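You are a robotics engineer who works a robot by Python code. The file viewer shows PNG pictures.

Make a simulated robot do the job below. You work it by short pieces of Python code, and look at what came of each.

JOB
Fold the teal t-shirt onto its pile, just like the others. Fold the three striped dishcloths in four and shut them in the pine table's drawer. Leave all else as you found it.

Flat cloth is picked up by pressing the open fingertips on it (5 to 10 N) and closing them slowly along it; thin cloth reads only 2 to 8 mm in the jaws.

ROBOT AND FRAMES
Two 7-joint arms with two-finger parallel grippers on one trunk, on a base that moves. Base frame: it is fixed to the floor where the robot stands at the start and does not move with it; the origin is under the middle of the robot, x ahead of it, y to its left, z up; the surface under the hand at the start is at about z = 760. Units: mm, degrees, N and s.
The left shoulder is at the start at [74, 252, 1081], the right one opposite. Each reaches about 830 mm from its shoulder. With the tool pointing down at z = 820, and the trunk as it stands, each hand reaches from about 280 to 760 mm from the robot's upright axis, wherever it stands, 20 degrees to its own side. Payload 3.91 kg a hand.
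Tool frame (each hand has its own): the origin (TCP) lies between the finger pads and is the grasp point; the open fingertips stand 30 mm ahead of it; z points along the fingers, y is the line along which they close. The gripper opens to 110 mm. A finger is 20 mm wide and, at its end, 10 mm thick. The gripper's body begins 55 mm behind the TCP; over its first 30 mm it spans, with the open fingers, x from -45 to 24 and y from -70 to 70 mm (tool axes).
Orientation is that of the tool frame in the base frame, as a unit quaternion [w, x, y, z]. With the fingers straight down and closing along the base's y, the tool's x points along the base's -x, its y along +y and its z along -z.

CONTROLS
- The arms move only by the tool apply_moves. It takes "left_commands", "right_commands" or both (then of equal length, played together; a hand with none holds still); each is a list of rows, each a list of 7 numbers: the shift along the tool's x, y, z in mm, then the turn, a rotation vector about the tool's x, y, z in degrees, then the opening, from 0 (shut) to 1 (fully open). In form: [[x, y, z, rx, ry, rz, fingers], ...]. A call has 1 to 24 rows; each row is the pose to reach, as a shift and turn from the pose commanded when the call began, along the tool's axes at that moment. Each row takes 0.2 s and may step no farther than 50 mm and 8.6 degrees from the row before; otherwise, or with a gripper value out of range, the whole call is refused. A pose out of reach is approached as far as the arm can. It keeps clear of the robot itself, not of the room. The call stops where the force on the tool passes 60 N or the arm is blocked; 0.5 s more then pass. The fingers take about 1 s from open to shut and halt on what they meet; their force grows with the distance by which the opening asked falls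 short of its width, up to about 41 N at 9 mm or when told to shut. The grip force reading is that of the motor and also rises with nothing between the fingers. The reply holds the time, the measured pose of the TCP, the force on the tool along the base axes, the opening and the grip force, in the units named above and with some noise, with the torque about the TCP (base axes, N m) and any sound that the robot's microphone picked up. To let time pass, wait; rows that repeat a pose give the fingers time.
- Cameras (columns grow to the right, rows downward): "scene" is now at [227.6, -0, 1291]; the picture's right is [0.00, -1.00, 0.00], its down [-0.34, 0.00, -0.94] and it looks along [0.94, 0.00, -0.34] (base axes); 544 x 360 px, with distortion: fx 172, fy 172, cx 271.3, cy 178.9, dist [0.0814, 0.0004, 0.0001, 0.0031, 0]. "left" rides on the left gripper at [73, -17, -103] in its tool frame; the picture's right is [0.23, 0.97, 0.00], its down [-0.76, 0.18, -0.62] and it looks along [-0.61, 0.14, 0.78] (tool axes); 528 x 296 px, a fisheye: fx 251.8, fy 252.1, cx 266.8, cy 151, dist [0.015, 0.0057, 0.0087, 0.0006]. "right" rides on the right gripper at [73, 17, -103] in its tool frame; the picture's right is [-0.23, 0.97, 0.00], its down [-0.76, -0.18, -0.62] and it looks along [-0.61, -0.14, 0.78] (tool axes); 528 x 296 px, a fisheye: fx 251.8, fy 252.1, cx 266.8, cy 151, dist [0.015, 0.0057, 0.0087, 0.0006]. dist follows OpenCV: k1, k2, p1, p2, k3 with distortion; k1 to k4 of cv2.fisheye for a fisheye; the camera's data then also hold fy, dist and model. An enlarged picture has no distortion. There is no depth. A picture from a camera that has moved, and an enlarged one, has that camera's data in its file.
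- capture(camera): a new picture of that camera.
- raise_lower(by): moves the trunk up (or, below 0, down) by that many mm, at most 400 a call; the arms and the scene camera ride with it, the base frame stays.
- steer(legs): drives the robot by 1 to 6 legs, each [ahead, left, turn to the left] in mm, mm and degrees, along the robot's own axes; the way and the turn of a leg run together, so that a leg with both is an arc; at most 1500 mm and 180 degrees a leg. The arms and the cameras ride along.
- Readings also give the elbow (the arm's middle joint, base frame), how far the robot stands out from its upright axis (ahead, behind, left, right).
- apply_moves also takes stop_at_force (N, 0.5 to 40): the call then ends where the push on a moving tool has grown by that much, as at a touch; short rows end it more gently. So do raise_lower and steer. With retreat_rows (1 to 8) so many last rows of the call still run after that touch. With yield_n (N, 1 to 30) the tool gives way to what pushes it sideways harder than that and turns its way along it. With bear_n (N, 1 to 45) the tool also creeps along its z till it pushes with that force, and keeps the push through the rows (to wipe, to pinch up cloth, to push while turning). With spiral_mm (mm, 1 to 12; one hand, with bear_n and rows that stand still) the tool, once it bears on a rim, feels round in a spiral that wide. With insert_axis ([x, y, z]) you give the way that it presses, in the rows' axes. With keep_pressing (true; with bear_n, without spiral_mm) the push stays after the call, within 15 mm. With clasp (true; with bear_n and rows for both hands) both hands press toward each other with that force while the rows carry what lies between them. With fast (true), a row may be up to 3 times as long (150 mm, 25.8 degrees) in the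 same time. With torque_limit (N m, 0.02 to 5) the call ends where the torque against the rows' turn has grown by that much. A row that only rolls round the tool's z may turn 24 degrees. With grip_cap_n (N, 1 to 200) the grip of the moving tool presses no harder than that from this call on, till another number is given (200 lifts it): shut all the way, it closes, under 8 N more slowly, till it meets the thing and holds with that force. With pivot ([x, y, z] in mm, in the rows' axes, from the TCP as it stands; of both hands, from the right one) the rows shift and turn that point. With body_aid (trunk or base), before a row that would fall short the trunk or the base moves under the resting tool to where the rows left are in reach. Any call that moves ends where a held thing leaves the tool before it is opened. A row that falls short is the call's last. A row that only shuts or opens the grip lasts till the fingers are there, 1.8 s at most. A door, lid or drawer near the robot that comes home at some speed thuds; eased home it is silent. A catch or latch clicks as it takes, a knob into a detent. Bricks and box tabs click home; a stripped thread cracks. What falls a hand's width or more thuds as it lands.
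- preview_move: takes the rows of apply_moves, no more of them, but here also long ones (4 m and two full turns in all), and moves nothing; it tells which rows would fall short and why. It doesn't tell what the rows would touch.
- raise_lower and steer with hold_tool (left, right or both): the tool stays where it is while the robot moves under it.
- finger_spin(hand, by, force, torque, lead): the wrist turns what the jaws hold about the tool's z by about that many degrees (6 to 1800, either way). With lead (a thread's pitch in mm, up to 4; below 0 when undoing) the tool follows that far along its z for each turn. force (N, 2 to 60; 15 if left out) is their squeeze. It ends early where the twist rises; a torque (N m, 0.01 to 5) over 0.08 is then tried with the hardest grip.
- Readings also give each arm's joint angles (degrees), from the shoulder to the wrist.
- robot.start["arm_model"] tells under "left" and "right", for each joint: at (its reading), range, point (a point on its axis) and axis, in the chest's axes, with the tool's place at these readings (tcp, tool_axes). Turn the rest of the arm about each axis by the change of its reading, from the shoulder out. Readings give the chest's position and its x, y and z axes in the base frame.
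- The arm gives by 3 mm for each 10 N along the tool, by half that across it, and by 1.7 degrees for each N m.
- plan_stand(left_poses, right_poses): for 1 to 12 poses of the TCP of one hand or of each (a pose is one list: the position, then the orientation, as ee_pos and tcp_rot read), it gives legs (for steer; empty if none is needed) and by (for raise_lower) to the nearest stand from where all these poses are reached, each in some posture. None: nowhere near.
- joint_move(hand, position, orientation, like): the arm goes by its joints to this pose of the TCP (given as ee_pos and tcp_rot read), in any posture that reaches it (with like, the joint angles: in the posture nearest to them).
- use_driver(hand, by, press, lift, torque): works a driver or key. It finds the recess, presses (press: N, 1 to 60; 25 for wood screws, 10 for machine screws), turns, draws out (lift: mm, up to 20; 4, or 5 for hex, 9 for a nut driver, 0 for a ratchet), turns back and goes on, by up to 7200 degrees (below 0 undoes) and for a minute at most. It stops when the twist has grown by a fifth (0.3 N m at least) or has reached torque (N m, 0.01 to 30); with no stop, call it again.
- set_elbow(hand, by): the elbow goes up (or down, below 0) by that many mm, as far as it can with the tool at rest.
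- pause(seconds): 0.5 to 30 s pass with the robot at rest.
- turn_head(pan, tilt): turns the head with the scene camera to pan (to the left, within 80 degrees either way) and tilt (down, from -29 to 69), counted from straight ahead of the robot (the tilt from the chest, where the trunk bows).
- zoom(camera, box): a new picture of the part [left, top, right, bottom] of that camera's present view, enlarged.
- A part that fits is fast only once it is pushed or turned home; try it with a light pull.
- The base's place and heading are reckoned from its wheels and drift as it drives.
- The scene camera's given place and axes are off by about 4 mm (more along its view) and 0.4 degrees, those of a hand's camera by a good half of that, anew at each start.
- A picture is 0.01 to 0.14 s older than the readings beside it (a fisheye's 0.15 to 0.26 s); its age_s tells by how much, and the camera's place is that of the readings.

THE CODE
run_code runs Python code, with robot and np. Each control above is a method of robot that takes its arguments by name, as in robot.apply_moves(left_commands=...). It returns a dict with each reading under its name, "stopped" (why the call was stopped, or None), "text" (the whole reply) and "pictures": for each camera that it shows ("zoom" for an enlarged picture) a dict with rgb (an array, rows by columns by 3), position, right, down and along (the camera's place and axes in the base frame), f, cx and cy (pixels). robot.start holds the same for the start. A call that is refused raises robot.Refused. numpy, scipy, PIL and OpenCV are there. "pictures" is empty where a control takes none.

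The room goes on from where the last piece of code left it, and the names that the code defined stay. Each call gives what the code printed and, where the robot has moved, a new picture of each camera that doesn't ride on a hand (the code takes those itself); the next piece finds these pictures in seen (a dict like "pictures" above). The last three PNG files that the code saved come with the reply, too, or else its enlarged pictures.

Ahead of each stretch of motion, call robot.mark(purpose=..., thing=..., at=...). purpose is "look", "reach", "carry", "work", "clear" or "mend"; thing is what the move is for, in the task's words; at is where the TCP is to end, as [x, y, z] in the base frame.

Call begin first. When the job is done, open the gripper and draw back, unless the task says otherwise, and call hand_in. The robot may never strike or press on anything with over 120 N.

Request:
begin()

```text
The code runs in /workdir/runs/start0.
clock: 0.0
left_ee_pos: [229.4, 192.6, 1151.6]
left_tcp_rot: [0.001, -0.003, 1.0, -0.002]
left_contact_force: [0.0, 0.0, 0.0]
left_moment: [0.0, 0.0, 0.0]
left_finger_gap: 110.1
left_gripper_force: 0.0
left_joint angles: [141.8, 40.2, -46.3, 133.4, 145.3, -113.6, 113.0]
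left_elbow: [318.0, 449.9, 1195.1]
right_ee_pos: [511.6, -89.6, 949.8]
right_tcp_rot: [0.004, -0.003, 1.0, 0.001]
right_contact_force: [0.0, 0.0, 0.0]
right_moment: [0.0, 0.0, 0.0]
right_finger_gap: 110.1
right_gripper_force: 0.0
right_joint angles: [123.5, 25.7, -83.1, 97.1, -87.2, 97.4, -108.7]
right_elbow: [386.0, -369.9, 1097.9]
trunk travel left (down, up): [-345.0, 170.0]
robot x, y, heading: [-1.7, 0.8, 0.0]
stands out: [560.0, 310.0, 520.0, 440.0]
chest position: [56.9, 0.0, 1091.2]
chest axes: [[0.8565, 0.0, -0.5162], [0.0, 1.0, 0.0], [0.5162, 0.0, 0.8565]]
head pan, tilt: [0.0, 20.1]
at 0 s; pictures: scene
```

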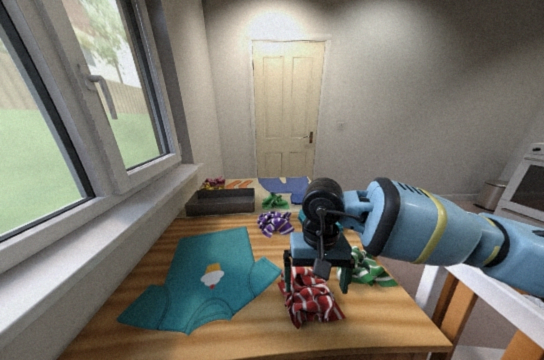

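```python
import numpy as np, cv2, json
from PIL import Image
print({k:v for k,v in robot.start.items() if k not in ('pictures','text')})
p=robot.start['pictures']['scene']
print({k:v for k,v in p.items() if k!='rgb'})
def save(rgb,name,scale=1):
    im=Image.fromarray(np.asarray(rgb).astype(np.uint8))
    if scale!=1: im=im.resize((int(im.width*scale),int(im.height*scale)),Image.LANCZOS)
    im.save(name)
r=robot.zoom(camera='scene',box=[100,160,420,360]); print(r['pictures']['zoom']['rgb'].shape, {k:v for k,v in r['pictures']['zoom'].items() if k!='rgb'})
save(r['pictures']['zoom']['rgb'],'z1.png')
r=robot.zoom(camera='scene',box=[170,160,330,240]); save(r['pictures']['zoom']['rgb'],'z2.png')
r=robot.capture(camera='right'); save(r['pictures']['right']['rgb'],'r.png',2)
```

```text
{'stopped': None, 'clock': 0.0, 'left_ee_pos': [229.4, 192.6, 1151.6], 'left_tcp_rot': [0.001, -0.003, 1.0, -0.002], 'left_contact_force': [0.0, 0.0, 0.0], 'left_moment': [0.0, 0.0, 0.0], 'left_finger_gap': 110.1, 'left_gripper_force': 0.0, 'left_joint angles': [141.8, 40.2, -46.3, 133.4, 145.3, -113.6, 113.0], 'left_elbow': [318.0, 449.9, 1195.1], 'right_ee_pos': [511.6, -89.6, 949.8], 'right_tcp_rot': [0.004, -0.003, 1.0, 0.001], 'right_contact_force': [0.0, 0.0, 0.0], 'right_moment': [0.0, 0.0, 0.0], 'right_finger_gap': 110.1, 'right_gripper_force': 0.0, 'right_joint angles': [123.5, 25.7, -83.1, 97.1, -87.2, 97.4, -108.7], 'right_elbow': [386.0, -369.9, 1097.9], 'trunk travel left (down, up)': [-345.0, 170.0], 'robot x, y, heading': [-1.7, 0.8, 0.0], 'stands out': [560.0, 310.0, 520.0, 440.0], 'chest position': [56.9, 0.0, 1091.2], 'chest axes': [[0.8565, 0.0, -0.5162], [0.0, 1.0, 0.0], [0.5162, 0.0, 0.8565]], 'head pan, tilt': [0.0, 20.1], 'arm_model': {'left': {'at': [141.78, 40.15, -46.27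, 133.43, 145.31, -113.64, 113.01], 'range': [[-66.0, 170.0], [-23.0, 147.0], [-147.0, 147.0], [2.0, 144.0], [-164.0, 164.0], [-115.0, 115.0], [-172.0, 172.0]], 'point': [[20.0, 182.0, 0.0], [20.0, 252.0, 0.0], [67.2, 316.4, 60.0], [169.7, 450.0, 223.7], [124.6, 369.7, 269.2], [18.1, 193.3, 303.3], [46.5, 193.1, 256.3]], 'axis': [[0.0, -1.0, 0.0], [-0.7856, 0.0, 0.6187], [-0.4729, -0.6448, -0.6005], [0.8435, -0.5283, -0.0969], [0.5101, 0.8444, -0.1635], [-0.7893, 0.3841, -0.479], [-0.5175, 0.0035, 0.8557]], 'slides': [False, False, False, False, False, False, False], 'tcp': [116.4, 192.6, 140.8], 'tool_axes': [[-0.8557, -0.0074, -0.5175], [-0.0045, 1.0, -0.0068], [0.5175, -0.0035, -0.8557]]}, 'right': {'at': [123.47, 25.71, -83.09, 97.13, -87.24, 97.39, -108.69], 'range': [[-66.0, 170.0], [-23.0, 147.0], [-147.0, 147.0], [2.0, 144.0], [-164.0, 164.0], [-115.0, 115.0], [-172.0, 172.0]], 'point': [[20.0, -182.0, 0.0], [20.0, -252.0, 0.0], [95.0, -295.3, 49.6], [278.9, -369.5, 175.5], [321.8, -286.6, 218.5], [363.0, -89.9, 275.6], [391.7, -89.8, 228.7]], 'axis': [[0.0, -1.0, 0.0], [0.5515, 0.0, -0.8341], [0.7516, -0.4338, 0.4969], [-0.5911, -0.1084, 0.7993], [0.1972, 0.9414, 0.2736], [-0.8097, 0.3138, -0.496], [0.5228, 0.0016, -0.8525]], 'slides': [False, False, False, False, False, False, False], 'tcp': [462.3, -89.6, 113.7], 'tool_axes': [[-0.8524, -0.007, -0.5228], [-0.0068, 1.0, -0.0023], [0.5228, 0.0016, -0.8525]]}}}
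{'position': array([ 227.6,   -0. , 1291. ]), 'right': array([ 0., -1.,  0.]), 'down': array([-0.3429,  0.    , -0.9394]), 'along': array([ 0.9394,  0.    , -0.3429]), 'f': 172.0, 'cx': 271.3, 'cy': 178.9, 'fy': 172.0, 'dist': array([0.0814, 0.0004, 0.0001, 0.0031, 0.    ]), 'model': 'radial', 'age_s': 0.017}
(358, 544, 3) {'position': array([ 227.6,   -0. , 1291. ]), 'right': array([ 0., -1.,  0.]), 'down': array([-0.3429,  0.    , -0.9394]), 'along': array([ 0.9394,  0.    , -0.3429]), 'f': 310.9, 'cx': 291.0, 'cy': 52.8, 'age_s': 0.017}
at 0 s; pictures: z1.png, z2.png, r.png
```

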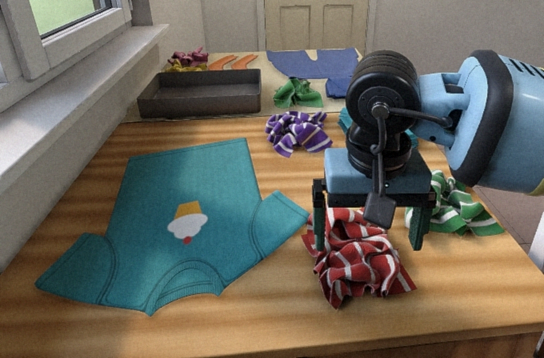

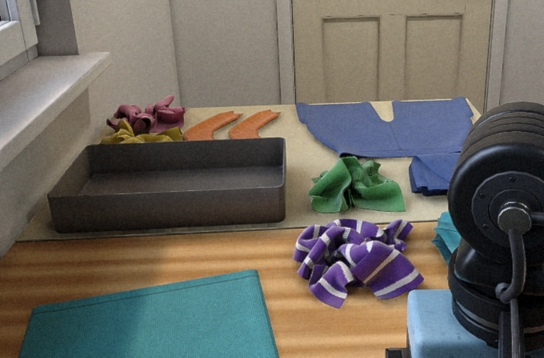

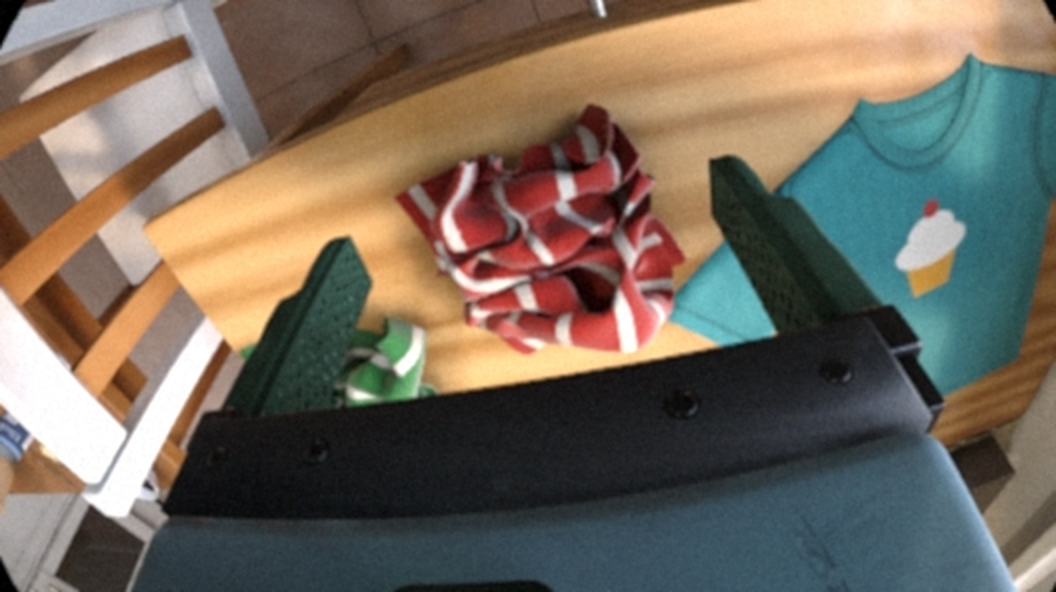

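```python
import time
r=robot.capture(camera='left'); save(r['pictures']['left']['rgb'],'l.png',2)
print({k:v for k,v in r['pictures']['left'].items() if k!='rgb'})
print(r['text'])
r=robot.capture(camera='scene'); save(r['pictures']['scene']['rgb'],'s.png',2)
r=robot.zoom(camera='scene',box=[300,140,544,360]); save(r['pictures']['zoom']['rgb'],'z2.png',2)
```

```text
{'position': array([ 156.2,  176.1, 1254.8]), 'right': array([-0.2353,  0.9719, -0.0048]), 'down': array([0.7576, 0.1865, 0.6254]), 'along': array([ 0.6088,  0.1435, -0.7802]), 'f': 251.8, 'cx': 266.8, 'cy': 151.0, 'fy': 252.1, 'dist': array([0.015 , 0.0057, 0.0087, 0.0006]), 'model': 'fisheye', 'age_s': 0.198}
taken
at 0 s; pictures: l.png, s.png, z2.png
```

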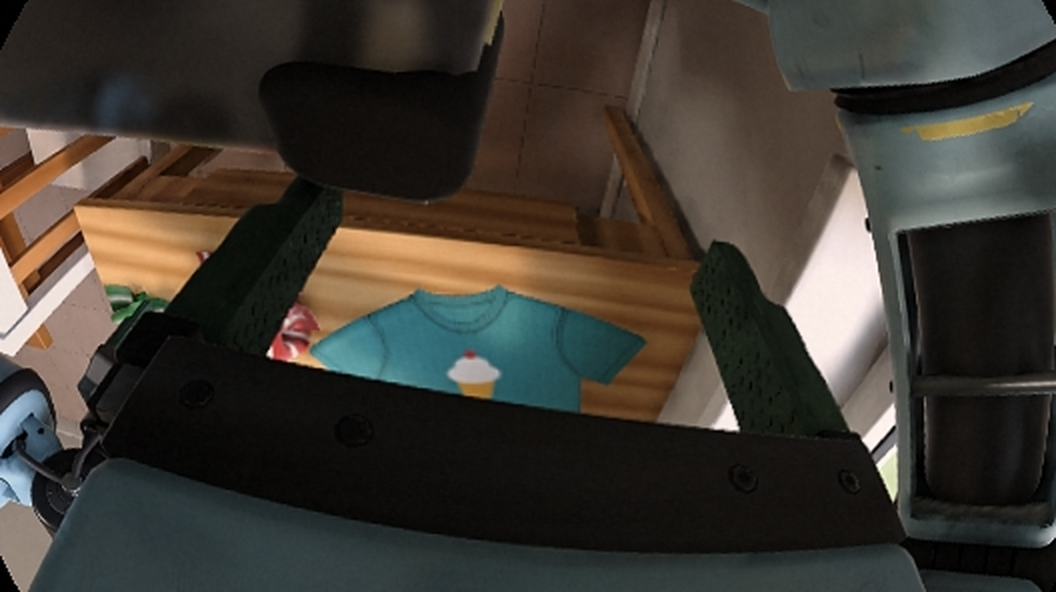

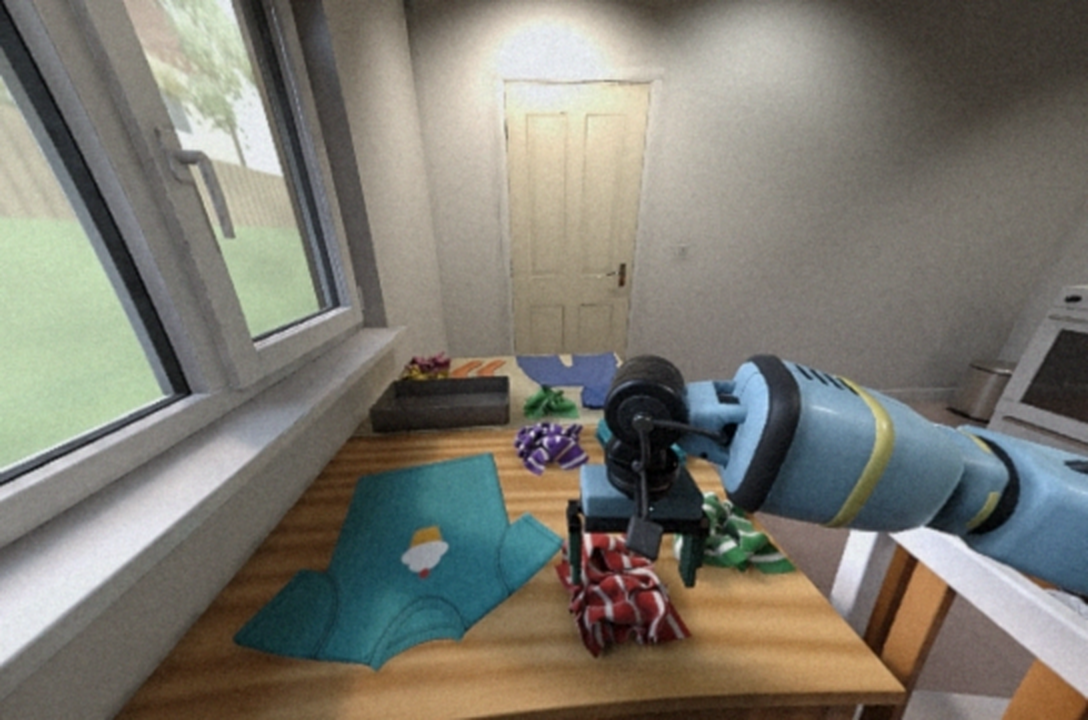

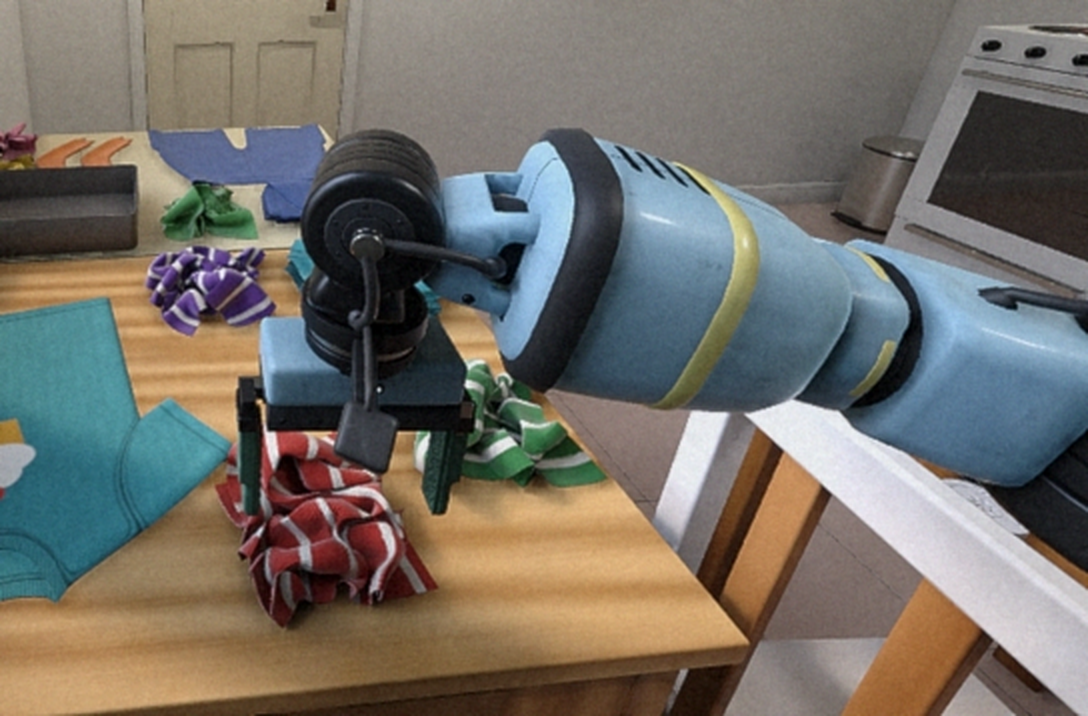

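```python
src = r'''
import numpy as np, cv2
from PIL import Image, ImageDraw
from scipy.spatial.transform import Rotation as Rot, Slerp
TZ=760.0
def save(rgb,name,scale=1):
    im=Image.fromarray(np.asarray(rgb).astype(np.uint8))
    if scale!=1: im=im.resize((int(im.width*scale),int(im.height*scale)),Image.LANCZOS)
    im.save(name)
def proj(p,P):
    P=np.asarray(P,float); d=P-np.asarray(p['position'])
    X=d@np.asarray(p['right']);Y=d@np.asarray(p['down']);Z=d@np.asarray(p['along'])
    f=p['f'];fy=p.get('fy',f);m=p.get('model')
    if m=='fisheye':
        r=np.hypot(X,Y)+1e-9; th=np.arctan2(r,Z);k=p['dist']
        td=th*(1+k[0]*th**2+k[1]*th**4+k[2]*th**6+k[3]*th**8)
        u=f*td*X/r+p['cx'];v=fy*td*Y/r+p['cy']
        bad=th>1.5
    else:
        bad=Z<=1
        Z=np.where(bad,1,Z)
        x=X/Z;y=Y/Z
        if m=='radial':
            k1,k2,p1,p2,k3=p['dist'];r2=x*x+y*y;s=1+k1*r2+k2*r2**2+k3*r2**3
            x,y=x*s+2*p1*x*y+p2*(r2+2*x*x),y*s+p1*(r2+2*y*y)+2*p2*x*y
        u=f*x+p['cx'];v=fy*y+p['cy']
    u=np.where(bad,-1e4,u);v=np.where(bad,-1e4,v)
    return np.stack([u,v],-1)
def ray(p,u,v):
    f=p['f'];fy=p.get('fy',f);m=p.get('model')
    K=np.array([[f,0,p['cx']],[0,fy,p['cy']],[0,0,1.]])
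    pt=np.array([[[u,v]]],float)
    if m=='fisheye':
        x=(u-p['cx'])/f;y=(v-p['cy'])/fy;td=np.hypot(x,y)+1e-12;k=p['dist'];th=td
        for i in range(20):
            th-= (th*(1+k[0]*th**2+k[1]*th**4+k[2]*th**6+k[3]*th**8)-td)/(1+3*k[0]*th**2+5*k[1]*th**4+7*k[2]*th**6+9*k[3]*th**8)
        c=np.array([np.sin(th)*x/td,np.sin(th)*y/td,np.cos(th)])
    elif m=='radial':
        q=cv2.undistortPointsIter(pt,K,np.asarray(p['dist'],float),None,None,(3,100,1e-9))[0,0] if hasattr(cv2,'undistortPointsIter') else cv2.undistortPoints(pt,K,np.asarray(p['dist'],float))[0,0]
        c=np.array([q[0],q[1],1])
    else: c=np.array([(u-p['cx'])/f,(v-p['cy'])/fy,1])
    d=c[0]*np.asarray(p['right'])+c[1]*np.asarray(p['down'])+c[2]*np.asarray(p['along'])
    return np.asarray(p['position'],float),d/np.linalg.norm(d)
def bp(p,u,v,z=None,axis=2):
    if z is None: z=TZ
    o,d=ray(p,u,v);return o+d*(z-o[axis])/d[axis]
def tri(obs):
    A=np.zeros((3,3));b=np.zeros(3);R=[]
    for p,u,v in obs:
        o,d=ray(p,u,v);M=np.eye(3)-np.outer(d,d);A+=M;b+=M@o;R.append((o,M))
    X=np.linalg.solve(A,b);return X,[round(float(np.linalg.norm(M@(X-o))),1) for o,M in R]
def ortho(p,xr,yr,z=None,s=1.0,name=None,grid=50,pts=None):
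    if z is None: z=TZ
    xs=np.arange(xr[1],xr[0],-1/s);ys=np.arange(yr[1],yr[0],-1/s)
    Y,X=np.meshgrid(ys,xs);P=np.stack([X,Y,np.full_like(X,z)],-1)
    uv=proj(p,P).astype(np.float32)
    im=cv2.remap(np.asarray(p['rgb']).astype(np.uint8),uv[...,0],uv[...,1],cv2.INTER_CUBIC)
    if name:
        I=Image.fromarray(im).convert('RGBA');O=Image.new('RGBA',I.size,(0,0,0,0));D=ImageDraw.Draw(O)
        if grid:
            for x in range(int(np.ceil(xr[0]/grid))*grid,int(xr[1])+1,grid):
                v=(xr[1]-x)*s;D.line([(0,v),(I.width,v)],fill=(255,255,255,70));D.text((1,v-11),str(x),fill=(255,255,0,255))
            for y in range(int(np.ceil(yr[0]/grid))*grid,int(yr[1])+1,grid):
                u=(yr[1]-y)*s;D.line([(u,0),(u,I.height)],fill=(255,255,255,70));D.text((u+2,1),str(y),fill=(255,255,0,255))
        for q in (pts or []):
            u=(yr[1]-q[1])*s;v=(xr[1]-q[0])*s;D.ellipse([u-3,v-3,u+3,v+3],outline=(255,0,255,255))
        Image.alpha_composite(I,O).convert('RGB').save(name)
    return im
def q2R(q): return Rot.from_quat([q[1],q[2],q[3],q[0]])
def R2q(R):
    q=R.as_quat();return [float(q[3]),float(q[0]),float(q[1]),float(q[2])]
'''
open('h.py','w').write(src); exec(src)
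S0=robot.capture(camera='scene')['pictures']['scene']
ortho(S0,(250,1300),(-600,700),s=0.9,name='o.png')
R0=robot.capture(camera='right')['pictures']['right']
ortho(R0,(250,900),(-600,700),s=0.9,name='o2.png')
L0=robot.capture(camera='left')['pictures']['left']
ortho(L0,(250,900),(-600,700),s=0.9,name='o3.png')
```

```text
at 0 s; pictures: o.png, o2.png, o3.png
```

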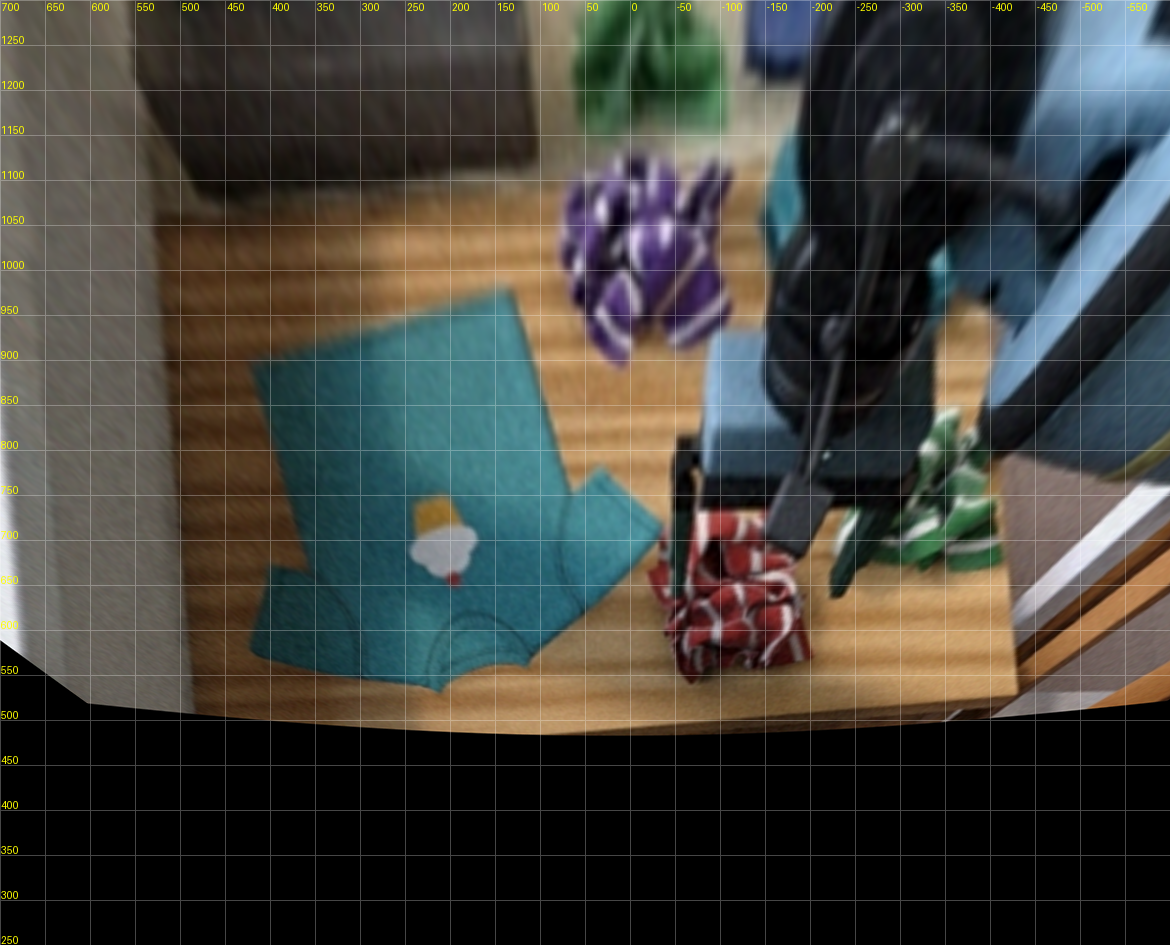

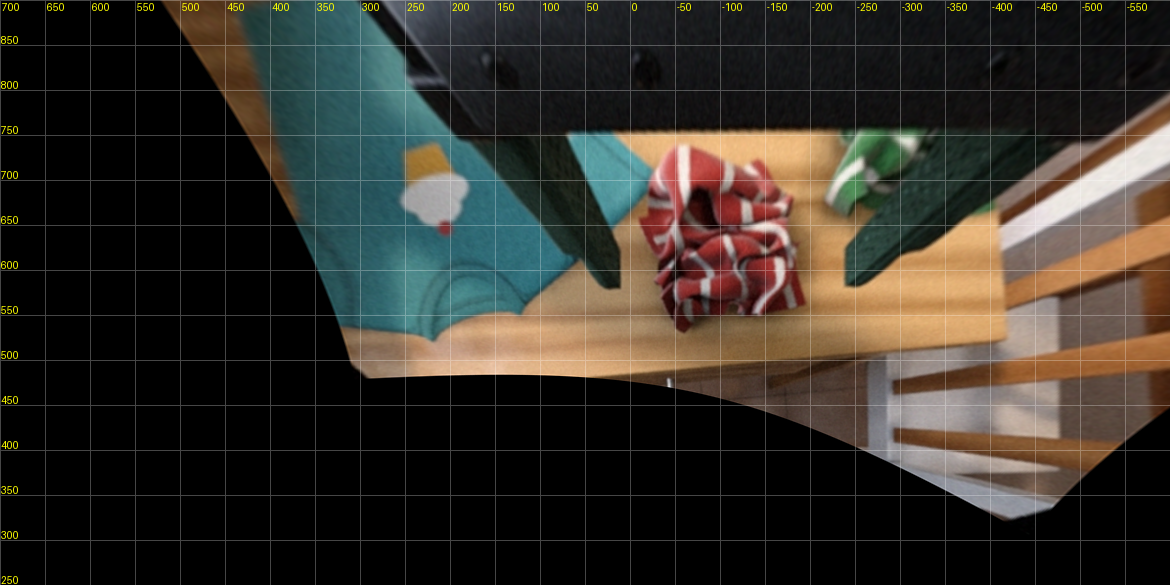

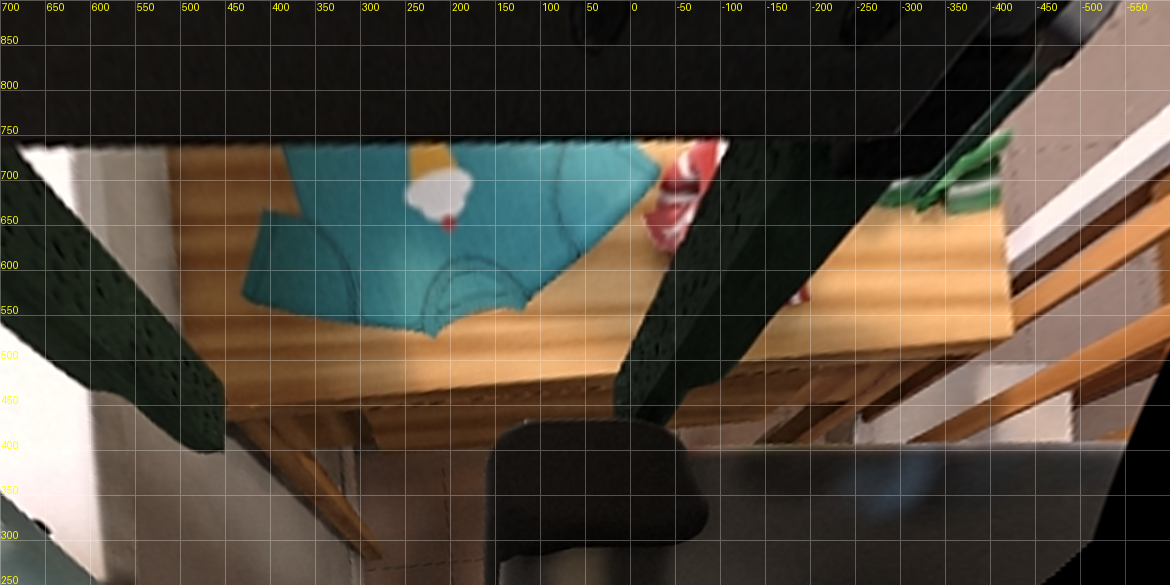

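```python
robot.mark(purpose='look',thing='pine table and its drawer',at=[511.6,-89.6,949.8])
r=robot.turn_head(pan=0,tilt=48)
print(r['text'])
S1=robot.capture(camera='scene')['pictures']['scene']
print({k:v for k,v in S1.items() if k!='rgb'})
save(S1['rgb'],'s.png',2)
```

```text
clock: 1.0
left_ee_pos: [229.4, 192.6, 1151.6]
left_tcp_rot: [0.001, -0.003, 1.0, -0.002]
left_contact_force: [0.1, 0.0, -0.1]
left_moment: [0.0, 0.01, 0.0]
left_finger_gap: 110.1
left_gripper_force: 0.0
left_joint angles: [141.8, 40.2, -46.3, 133.4, 145.3, -113.6, 113.0]
left_elbow: [318.0, 449.9, 1195.1]
right_ee_pos: [511.6, -89.6, 949.8]
right_tcp_rot: [0.004, -0.003, 1.0, 0.001]
right_contact_force: [0.0, 0.1, 0.0]
right_moment: [-0.01, 0.0, 0.0]
right_finger_gap: 110.1
right_gripper_force: 0.1
right_joint angles: [123.5, 25.7, -83.1, 97.1, -87.2, 97.4, -108.7]
right_elbow: [386.0, -369.9, 1097.9]
trunk travel left (down, up): [-345.0, 170.0]
robot x, y, heading: [-1.7, 0.8, 0.0]
stands out: [560.0, 310.0, 520.0, 440.0]
chest position: [56.9, 0.0, 1091.2]
chest axes: [[0.8565, 0.0, -0.5162], [0.0, 1.0, 0.0], [0.5162, 0.0, 0.8565]]
head pan, tilt: [0.0, 23.2]
cut short: leg 1
{'position': array([ 227. ,   -0. , 1285.8]), 'right': array([ 0., -1.,  0.]), 'down': array([-0.3941,  0.    , -0.9191]), 'along': array([ 0.9191,  0.    , -0.3941]), 'f': 172.0, 'cx': 271.3, 'cy': 178.9, 'fy': 172.0, 'dist': array([0.0814, 0.0004, 0.0001, 0.0031, 0.    ]), 'model': 'radial', 'age_s': 0.018}
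at 1 s; pictures: scene, s.png
```

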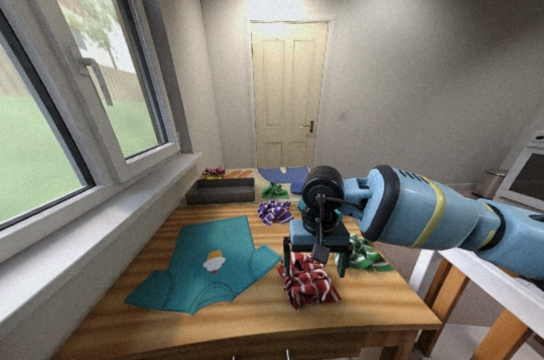

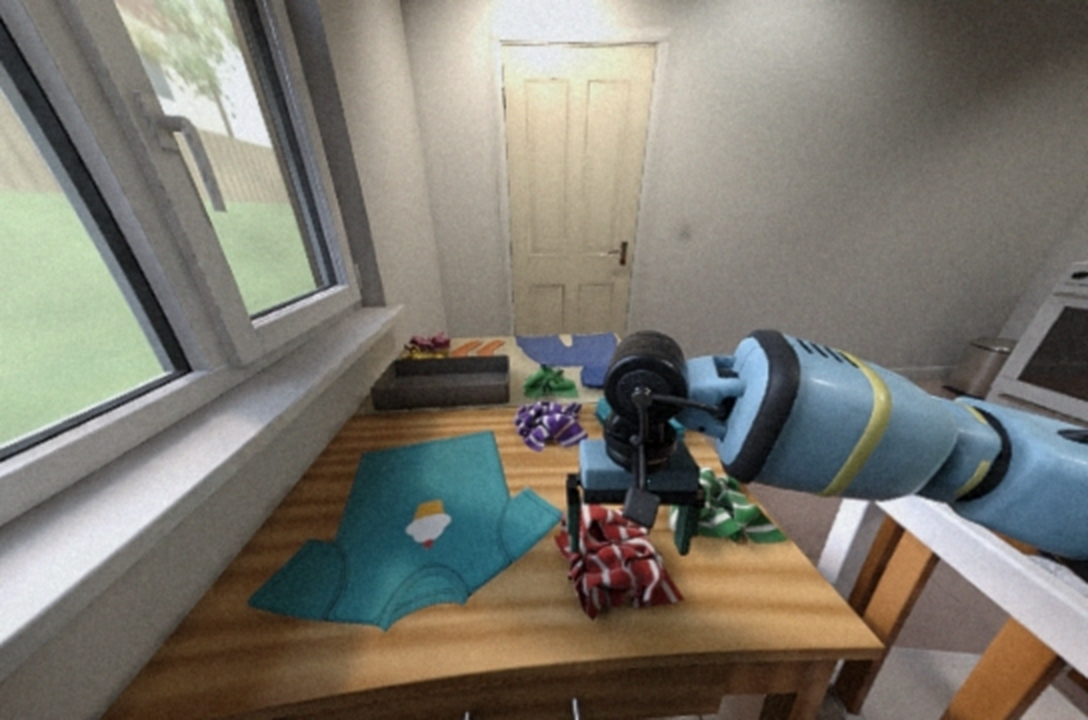

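```python
r=robot.zoom(camera='scene',box=[0,60,272,360]); Zw=r['pictures']['zoom']; save(Zw['rgb'],'z1.png',2); print(Zw['rgb'].shape)
r=robot.zoom(camera='scene',box=[200,290,460,360]); Zd=r['pictures']['zoom']; save(Zd['rgb'],'z2.png',2); print(Zd['rgb'].shape)
r=robot.zoom(camera='right',box=[0,0,264,280]); Zc=r['pictures']['zoom']; save(Zc['rgb'],'z3.png',2); print(Zc['rgb'].shape)
```

```text
(358, 544, 3)
(358, 544, 3)
(528, 528, 3)
at 1 s; pictures: z1.png, z2.png, z3.png
```

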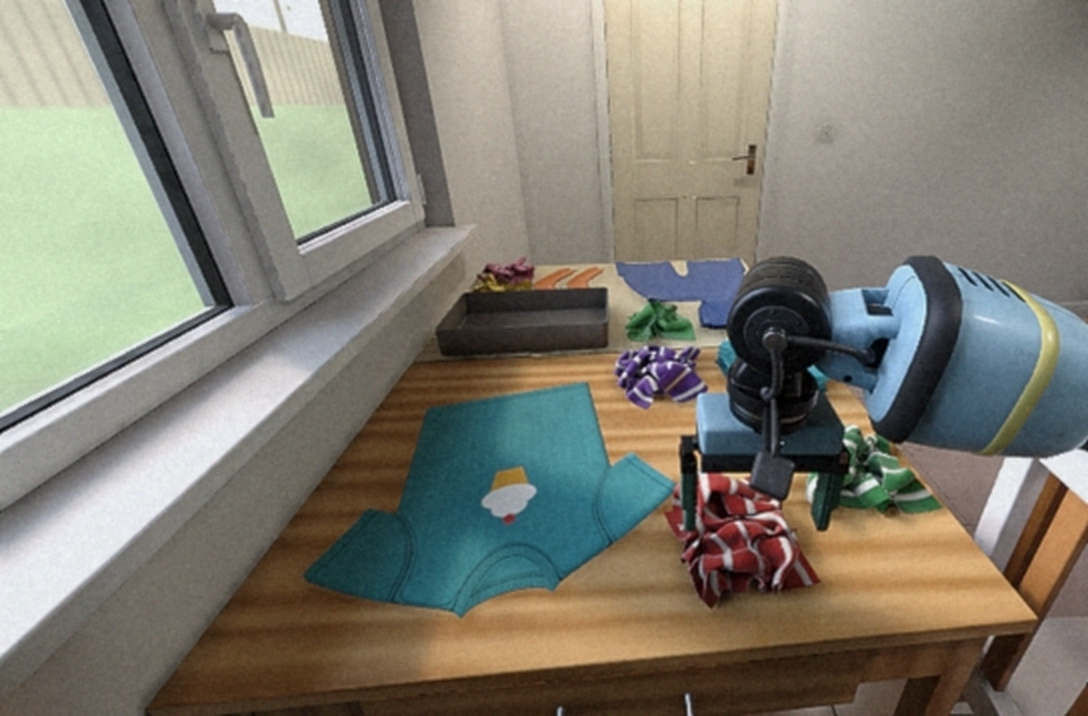

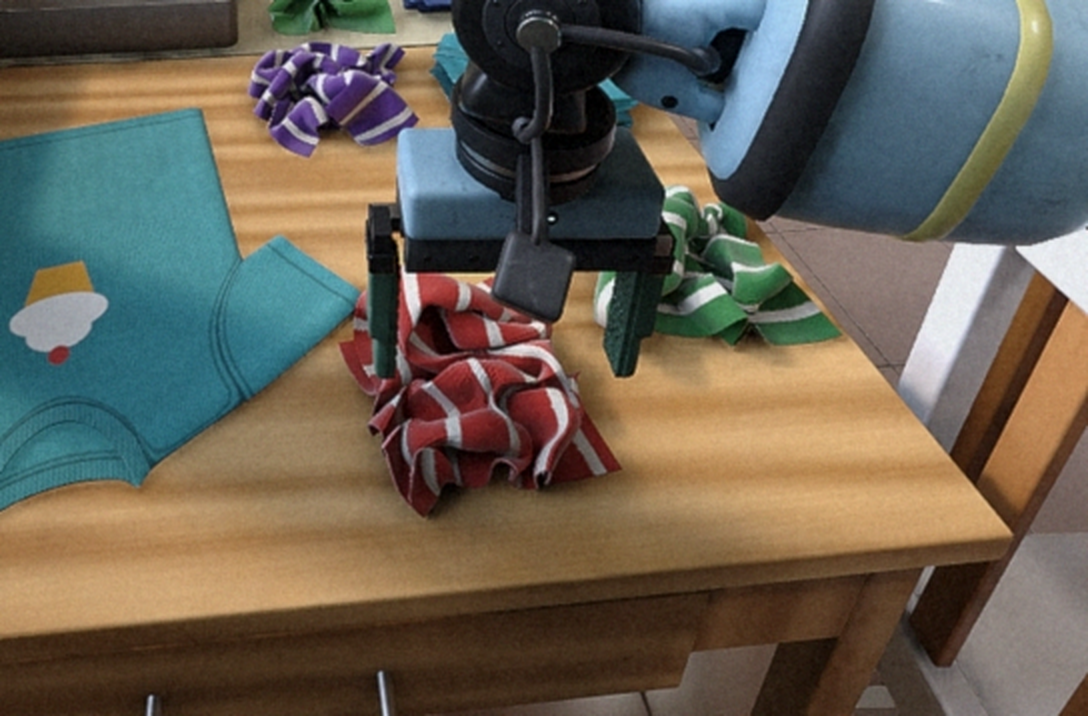

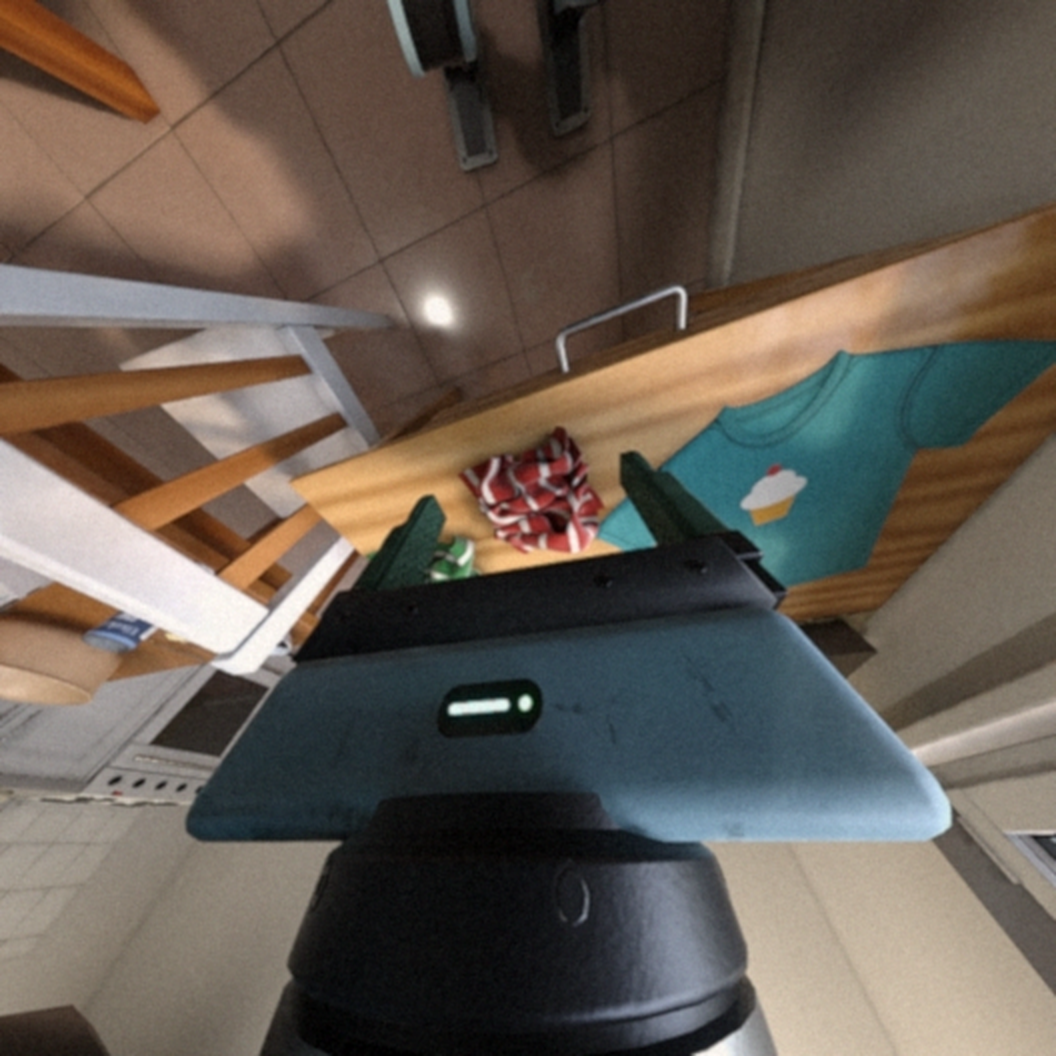

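```python
print('table corner',tri([(Zc,292/2,481/2),(Zd,1012/2,533/2)]))
print('cherry',tri([(Zc,772/2,470/2),(Zd,58/2,355/2),(L0,470/2,354/2)]))
print('chair far top',tri([(Zc,228/2,660/2),(S1,870/2,498/2)]))
print('chair far top',tri([(Zc,228/2,660/2),(Zw,1003/2,458/2)]))
for z in (900,950,1000):
    print(z,'sill front',bp(Zw,476/2,225/2,z).round(),bp(Zw,0,655/2,z).round(),'sill back',bp(Zw,425/2,227/2,z).round(),bp(Zw,0,520/2,z).round(), 'wall@sill',bp(Zw,455/2,226/2,z).round())
print('table left edge',bp(Zw,147/2,708/2).round(),bp(Zw,415/2,362/2).round())
print('chair rail',[bp(Zc,0,545/2,z).round() for z in (880,920,960)],[bp(Zc,0,440/2,z).round() for z in (880,920,960)])
for z in (660,680,700): print(z,bp(Zc,560/2,340/2,z).round(),bp(Zc,681/2,288/2,z).round(), bp(Zd,383/2,672/2,z).round(),bp(Zd,152/2,698/2,z).round())
r=robot.zoom(camera='left',box=[300,0,528,228]); Zl=r['pictures']['zoom']; save(Zl['rgb'],'z3.png',2)
```

```text
table corner (array([ 533.1383541 , -436.93672979,  744.23060471]), [5.9, 5.9])
cherry (array([647.48191369, 198.91536991, 765.17869286]), [3.6, 6.3, 4.0])
chair far top (array([ 606.88369586, -415.37369004,  939.90341743]), [14.9, 14.9])
chair far top (array([ 579.05718035, -357.42041817,  959.00394846]), [11.8, 11.8])
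900 sill front [1702.  604.  900.] [423. 495. 900.] sill back [1676.  767.  900.] [540. 656. 900.] wall@sill [1689.  671.  900.]
950 sill front [1511.  525.  950.] [397. 431. 950.] sill back [1488.  668.  950.] [499. 571. 950.] wall@sill [1499.  584.  950.]
1000 sill front [1320.  447. 1000.] [ 372.  367. 1000.] sill back [1300.  568. 1000.] [ 459.  486. 1000.] wall@sill [1310.  497. 1000.]
table left edge [451. 477. 760.] [1052.  522.  760.]
chair rail [array([ 485., -597.,  880.]), array([ 474., -476.,  920.]), array([ 463., -355.,  960.])] [array([ 417., -445.,  880.]), array([ 422., -359.,  920.]), array([ 427., -273.,  960.])]
660 [460. -34. 660.] [443. 108. 660.] [505. -44. 660.] [492. 101. 660.]
680 [459. -36. 680.] [443.  99. 680.] [496. -42. 680.] [484.  98. 680.]
700 [458. -38. 700.] [443.  90. 700.] [488. -41. 700.] [475.  95. 700.]
at 1 s; pictures: z3.png
```

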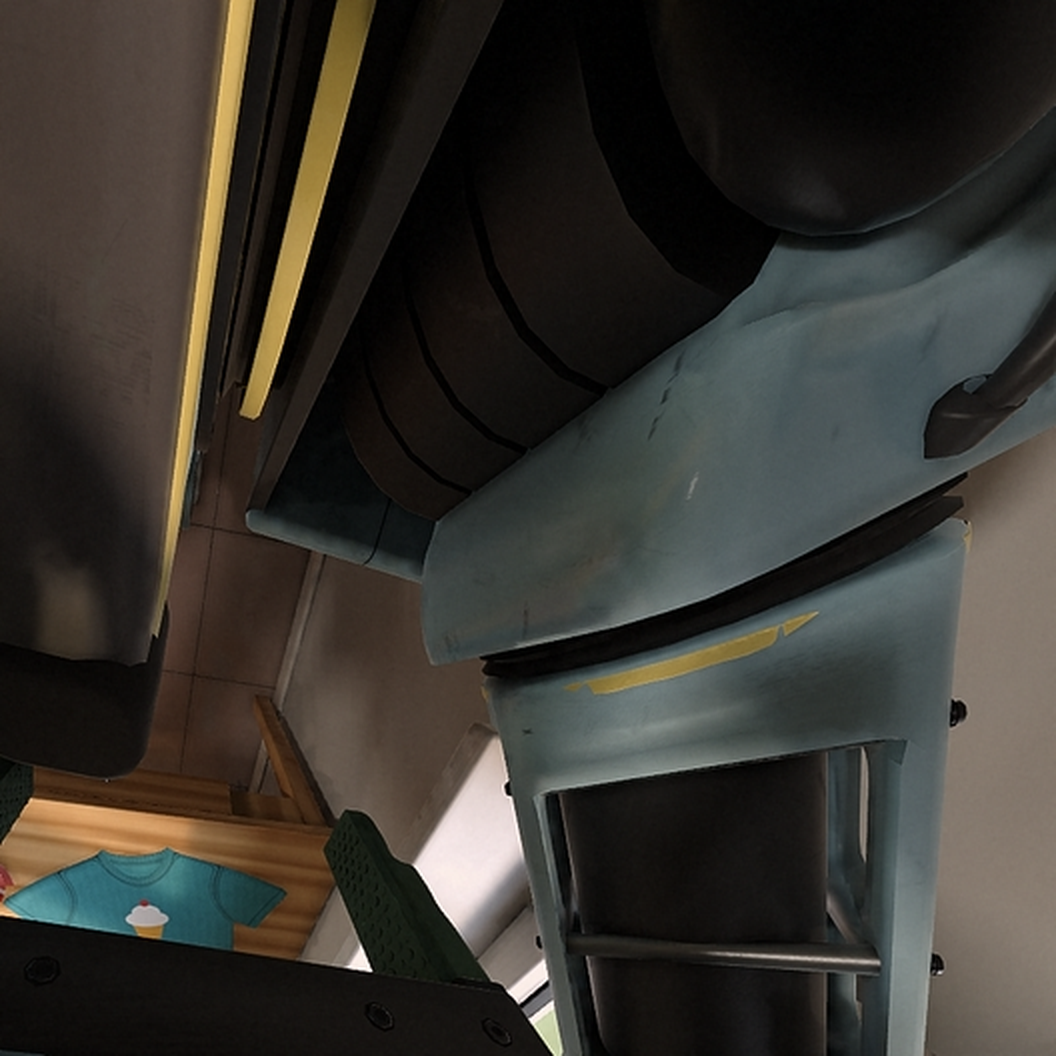

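```python
def plane_hit(pa,uv1,uv2,pb,uv):
    o,d1=ray(pa,*uv1);_,d2=ray(pa,*uv2);n=np.cross(d1,d2);ob,d=ray(pb,*uv)
    return ob+d*((o-ob)@n)/(d@n)
print('sill near corner',plane_hit(Zw,(476/2,225/2),(0,655/2),Zl,(473/2,725/2)).round())
print('sill front further',plane_hit(Zw,(476/2,225/2),(0,655/2),Zl,(415/2,830/2)).round())
print('floor/wall',bp(Zl,318/2,560/2,0).round(),bp(Zl,262/2,780/2,0).round(), 'leg',bp(Zl,260/2,697/2,0).round())
print('floor/wall Zc',bp(Zc,745/2,0,0).round(),bp(Zc,712/2,270/2,0).round(),bp(Zc,762/2,0,0).round())
print('feet',[bp(Zc,u/2,v/2,0).round() for u,v in ((463,170),(497,160),(553,136),(590,120))])
print('chair near foot',bp(Zc,388/2,322/2,0).round(),'table leg',bp(Zc,458/2,392/2,0).round(),'other leg',bp(Zc,150/2,115/2,0).round())
src2=r'''
R0m=Rot.from_quat([0,1,0,0])
HN={'L':'left','R':'right'}
ST={}
def upd(r):
    for k,v in r.items():
        if k not in('pictures','text'): ST[k]=v
    return r
def meas(h): return np.array(ST[HN[h]+'_ee_pos'],float),q2R(ST[HN[h]+'_tcp_rot'])
CMD={};OPEN={'L':1.0,'R':1.0}
def sync(h=None):
    for k in ([h] if h else 'LR'): CMD[k]=meas(k)
def Rd(yaw=0,pitch=0,roll=0):
    """fingers down; yaw about base z; pitch>0 tips the fingers along the hand's forward (-tool x); roll>0 tips them to the hand's left (+tool y)"""
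    return Rot.from_euler('z',yaw,degrees=True)*Rot.from_euler('y',-pitch,degrees=True)*Rot.from_euler('x',roll,degrees=True)*R0m
def Rlean(yaw,lean,ldir):
    """fingers down with yaw, then tipped by lean degrees so that they point toward the base heading ldir"""
    a=np.radians(ldir);ax=np.array([np.sin(a),-np.cos(a),0])
    return Rot.from_rotvec(ax*np.radians(lean))*Rd(yaw)
def stat(r=None):
    s=ST
    if r is not None and (r.get('stopped') or 'short' in r['text'] or 'sound' in r['text']):
        print('STOP',r.get('stopped'),[l for l in r['text'].split('\n') if not l.startswith(('left_','right_','chest','clock','trunk','robot x','stands','head'))])
    for h in 'LR':
        n=HN[h];p,R=meas(h)
        print(h,p.round(1),'z',R.apply([0,0,1]).round(2),'y',R.apply([0,1,0]).round(2),'F',s[n+'_contact_force'],'gap',s[n+'_finger_gap'],s[n+'_gripper_force'],'elb',s[n+'_elbow'],'J',[int(x) for x in s[n+'_joint angles']])
    print('t',s['clock'],'base',s['robot x, y, heading'],'out',s['stands out'],'trunk',s['trunk travel left (down, up)'],'chest',s['chest position'],'head',s['head pan, tilt'])
def torows(h,poses):
    p0,Rc=CMD[h];Ri=Rc.inv()
    return [[*map(float,Ri.apply(np.asarray(p,float)-p0)),*map(float,np.degrees((Ri*R).as_rotvec())),float(np.clip(o,0,1))] for p,R,o in poses]
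def fillw(h,wps):
    p,R=CMD[h];o=OPEN[h];W=[(np.array(p,float),R,o)]
    for w in wps:
        if not isinstance(w,tuple): w=(w,)
        w=tuple(w)+(None,)*(3-len(w))
        p=p if w[0] is None else np.array(w[0],float);R=R if w[1] is None else w[1];o=o if w[2] is None else w[2]
        W.append((p,R,o))
    return W
def plan(L=None,R=None,v=40,w=7.5,smooth=True,ease=True,n=None):
    """waypoints (pos,Rot,open) per hand; with the same count the hands pass them together"""
    from scipy.interpolate import PchipInterpolator as PC
    W={h:fillw(h,x) for h,x in (('L',L),('R',R)) if x}
    def seg(w_): return np.array([max(np.linalg.norm(b[0]-a[0])/v,np.degrees((a[1].inv()*b[1]).magnitude())/w,0.05) for a,b in zip(w_[:-1],w_[1:])])
    D={h:seg(W[h]) for h in W}
    if len(W)==2 and len(W['L'])==len(W['R']): D['L']=D['R']=np.maximum(D['L'],D['R'])
    T=max(d.sum() for d in D.values())
    N=n or max(1,int(np.ceil(T+(1.5 if ease and T>1.5 else 0))))
    while True:
        out={};ok=True
        k=np.ones(N)
        if ease and N>=4: k[0]=k[-1]=0.45;k[1]=k[-2]=0.85
        s=np.cumsum(k)/k.sum()
        for h in W:
            t=np.r_[0,np.cumsum(D[h])];t/=t[-1];s[-1]=1;t[-1]=1
            P=np.array([x[0] for x in W[h]]);O=np.array([x[2] for x in W[h]])
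            Ps=PC(t,P)(s) if smooth and len(P)>2 else np.stack([np.interp(s,t,P[:,i]) for i in range(3)],1)
            Rs=Slerp(t,Rot.concatenate([x[1] for x in W[h]]))(s);Os=np.interp(s,t,O)
            out[h]=[(Ps[i],Rs[i],Os[i]) for i in range(N)]
            pp=[W[h][0]]+out[h]
            for a,b in zip(pp[:-1],pp[1:]):
                if np.linalg.norm(b[0]-a[0])>48.5 or np.degrees((a[1].inv()*b[1]).magnitude())>8.3: ok=False
        if ok: return out
        N+=1
def play(out,verbose=True,**kw):
    N=len(next(iter(out.values())));nc=int(np.ceil(N/24));cuts=np.linspace(0,N,nc+1).round().astype(int)
    for a,b in zip(cuts[:-1],cuts[1:]):
        args={HN[h]+'_commands':torows(h,out[h][a:b]) for h in out}
        r=upd(robot.apply_moves(**args,**kw));bad=bool(r.get('stopped'))
        for h in out:
            p,R,o=out[h][b-1];OPEN[h]=float(o);mp,mR=meas(h)
            e=np.linalg.norm(mp-p);ea=np.degrees((mR.inv()*R).magnitude())
            if r.get('stopped') or e>5 or ea>2.5 or 'bear_n' in kw or 'yield_n' in kw:
                if 'bear_n' not in kw and 'yield_n' not in kw and 'stop_at_force' not in kw: print('off',h,round(e,1),round(ea,1));bad=True
                sync(h)
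            else: CMD[h]=(np.array(p),R)
        if bad: break
    if verbose: stat(r)
    r['bad']=bad
    return r
def go(L=None,R=None,v=40,w=7.5,smooth=True,ease=True,n=None,verbose=True,**kw):
    return play(plan(L,R,v,w,smooth,ease,n),verbose,**kw)
def pv(L=None,R=None):
    W={h:fillw(h,x)[1:] for h,x in (('L',L),('R',R)) if x}
    if len(W)==2:
        m=max(len(x) for x in W.values())
        for h in W: W[h]+= [W[h][-1]]*(m-len(W[h]))
    r=robot.preview_move(**{HN[h]+'_commands':torows(h,W[h]) for h in W});print(r['text']);return r
def cap(c='scene'): return robot.capture(camera=c)['pictures'][c]
def zoomat(c,P,half=40,name=None,scale=2,pic=None):
    p=pic or cap(c);u,v=proj(p,P);H,W_=p['rgb'].shape[:2]
    hv=half*(0.66 if c=='scene' else 1)
    box=[max(0,u-half),max(0,v-hv),min(W_,u+half),min(H,v+hv)]
    z=robot.zoom(camera=c,box=[int(round(x)) for x in box])['pictures']['zoom']
    if name: save(z['rgb'],name,scale)
    return z
def mark(p,t,at): robot.mark(purpose=p,thing=t,at=[float(round(x,1)) for x in at])
'''
open('h2.py','w').write(src2); exec(src2)
upd(robot.start); sync(); stat()
pv(L=[((420,230,960),Rd(0))],R=[((420,-170,900),Rd(0))])
pv(L=[((750,200,790),Rd(0))],R=[((750,50,790),Rd(0))])
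pv(L=[((900,400,790),Rd(0))],R=[((960,130,790),Rd(0))])
```

```text
sill near corner [211. 395. 967.]
sill front further [307. 412. 959.]
floor/wall [126. 479.   0.] [734. 548.   0.] leg [474. 449.   0.]
floor/wall Zc [ 36. 469.   0.] [430. 496.   0.] [ 44. 503.   0.]
feet [array([ 102., -161.,    0.]), array([107., -73.,   0.]), array([104.,  68.,   0.]), array([102., 156.,   0.])]
chair near foot [ 325. -513.    0.] table leg [ 567. -370.    0.] other leg [-128. -843.    0.]
L [ 229.4  192.6 1151.6] z [ 0. -0. -1.] y [-0.01  1.   -0.  ] F [0.0, 0.0, 0.0] gap 110.1 0.0 elb [318.0, 449.9, 1195.1] J [141, 40, -46, 133, 145, -113, 113]
R [511.6 -89.6 949.8] z [ 0.01  0.   -1.  ] y [-0.01  1.    0.  ] F [0.0, 0.0, 0.0] gap 110.1 0.0 elb [386.0, -369.9, 1097.9] J [123, 25, -83, 97, -87, 97, -108]
t 0.0 base [-1.7, 0.8, 0.0] out [560.0, 310.0, 520.0, 440.0] trunk [-345.0, 170.0] chest [56.9, 0.0, 1091.2] head [0.0, 20.1]
every row is in reach
left hand would fall short: row 1 (row 1: the arm is stretched; short by 47.0 mm and 0.0 degrees; the last pose is in reach with the trunk moved by -200.0 mm; with body_aid the robot looks for a place from which the rows are in reach)
right hand would fall short: row 1 (row 1: the arm is stretched; short by 115.0 mm and 0.0 degrees; no clear posture reaches the last pose from here; it does with the base 200.0 mm ahead and 0.0 to the left; with body_aid the robot looks for a place from which the rows are in reach)
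left hand would fall short: row 1 (row 1: the arm is stretched; short by 222.0 mm and 0.0 degrees; no clear posture reaches the last pose from here; it does with the base 300.0 mm ahead and 0.0 to the left; with body_aid the robot looks for a place from which the rows are in reach)
right hand would fall short: row 1 (row 1: the arm is stretched; short by 339.0 mm and 0.0 degrees; no clear posture reaches the last pose from here; it does with the base 450.0 mm ahead and 0.0 to the left; with body_aid the robot looks for a place from which the rows are in reach)
at 1 s; pictures: scene
```

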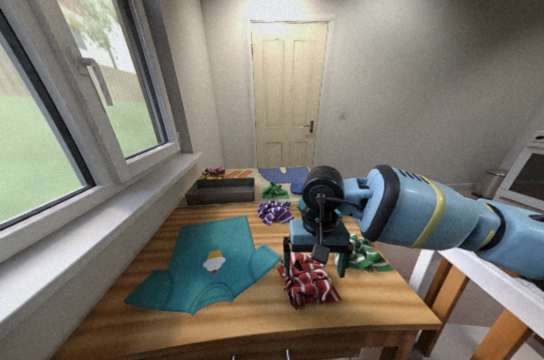

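```python
mark('reach','teal t-shirt',[511.6,-89.6,949.8])
r=upd(robot.steer(legs=[[200,-65,4.5]],hold_tool='right')); sync(); stat(r)
```

```text
L [ 415.6  153.4 1151.9] z [ 0. -0. -1.] y [-0.09  1.   -0.  ] F [-0.2, -0.3, 0.4] gap 110.1 0.0 elb [483.0, 416.9, 1196.1] J [141, 40, -46, 133, 145, -113, 112]
R [511.5 -88.6 950. ] z [ 0.  0. -1.] y [-0.01  1.    0.  ] F [0.2, 0.1, 0.1] gap 110.1 0.1 elb [621.0, -375.9, 1103.9] J [123, 22, -80, 133, -81, 95, -64]
t 6.1 base [204.6, -59.5, 4.6] out [460.0, 310.0, 530.0, 420.0] trunk [-347.0, 168.0] chest [258.6, -52.2, 1093.2] head [0.0, 23.2]
at 6 s; pictures: scene
```

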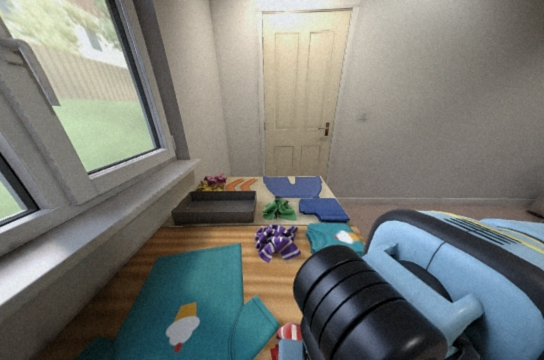

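```python
S2=cap()
zoomat('scene',(1030,-250,780),45,'z1.png')
pv(L=[((560,170,930),Rd(5))],R=[((540,-150,880),Rd(5))])
```

```text
left hand would fall short: row 1 (row 1: the arm would meet the robot's body; short by 149.0 mm and 0.0 degrees; another posture of the arm reaches the last pose; with body_aid the robot looks for a place from which the rows are in reach)
at 6 s; pictures: scene, z1.png
```

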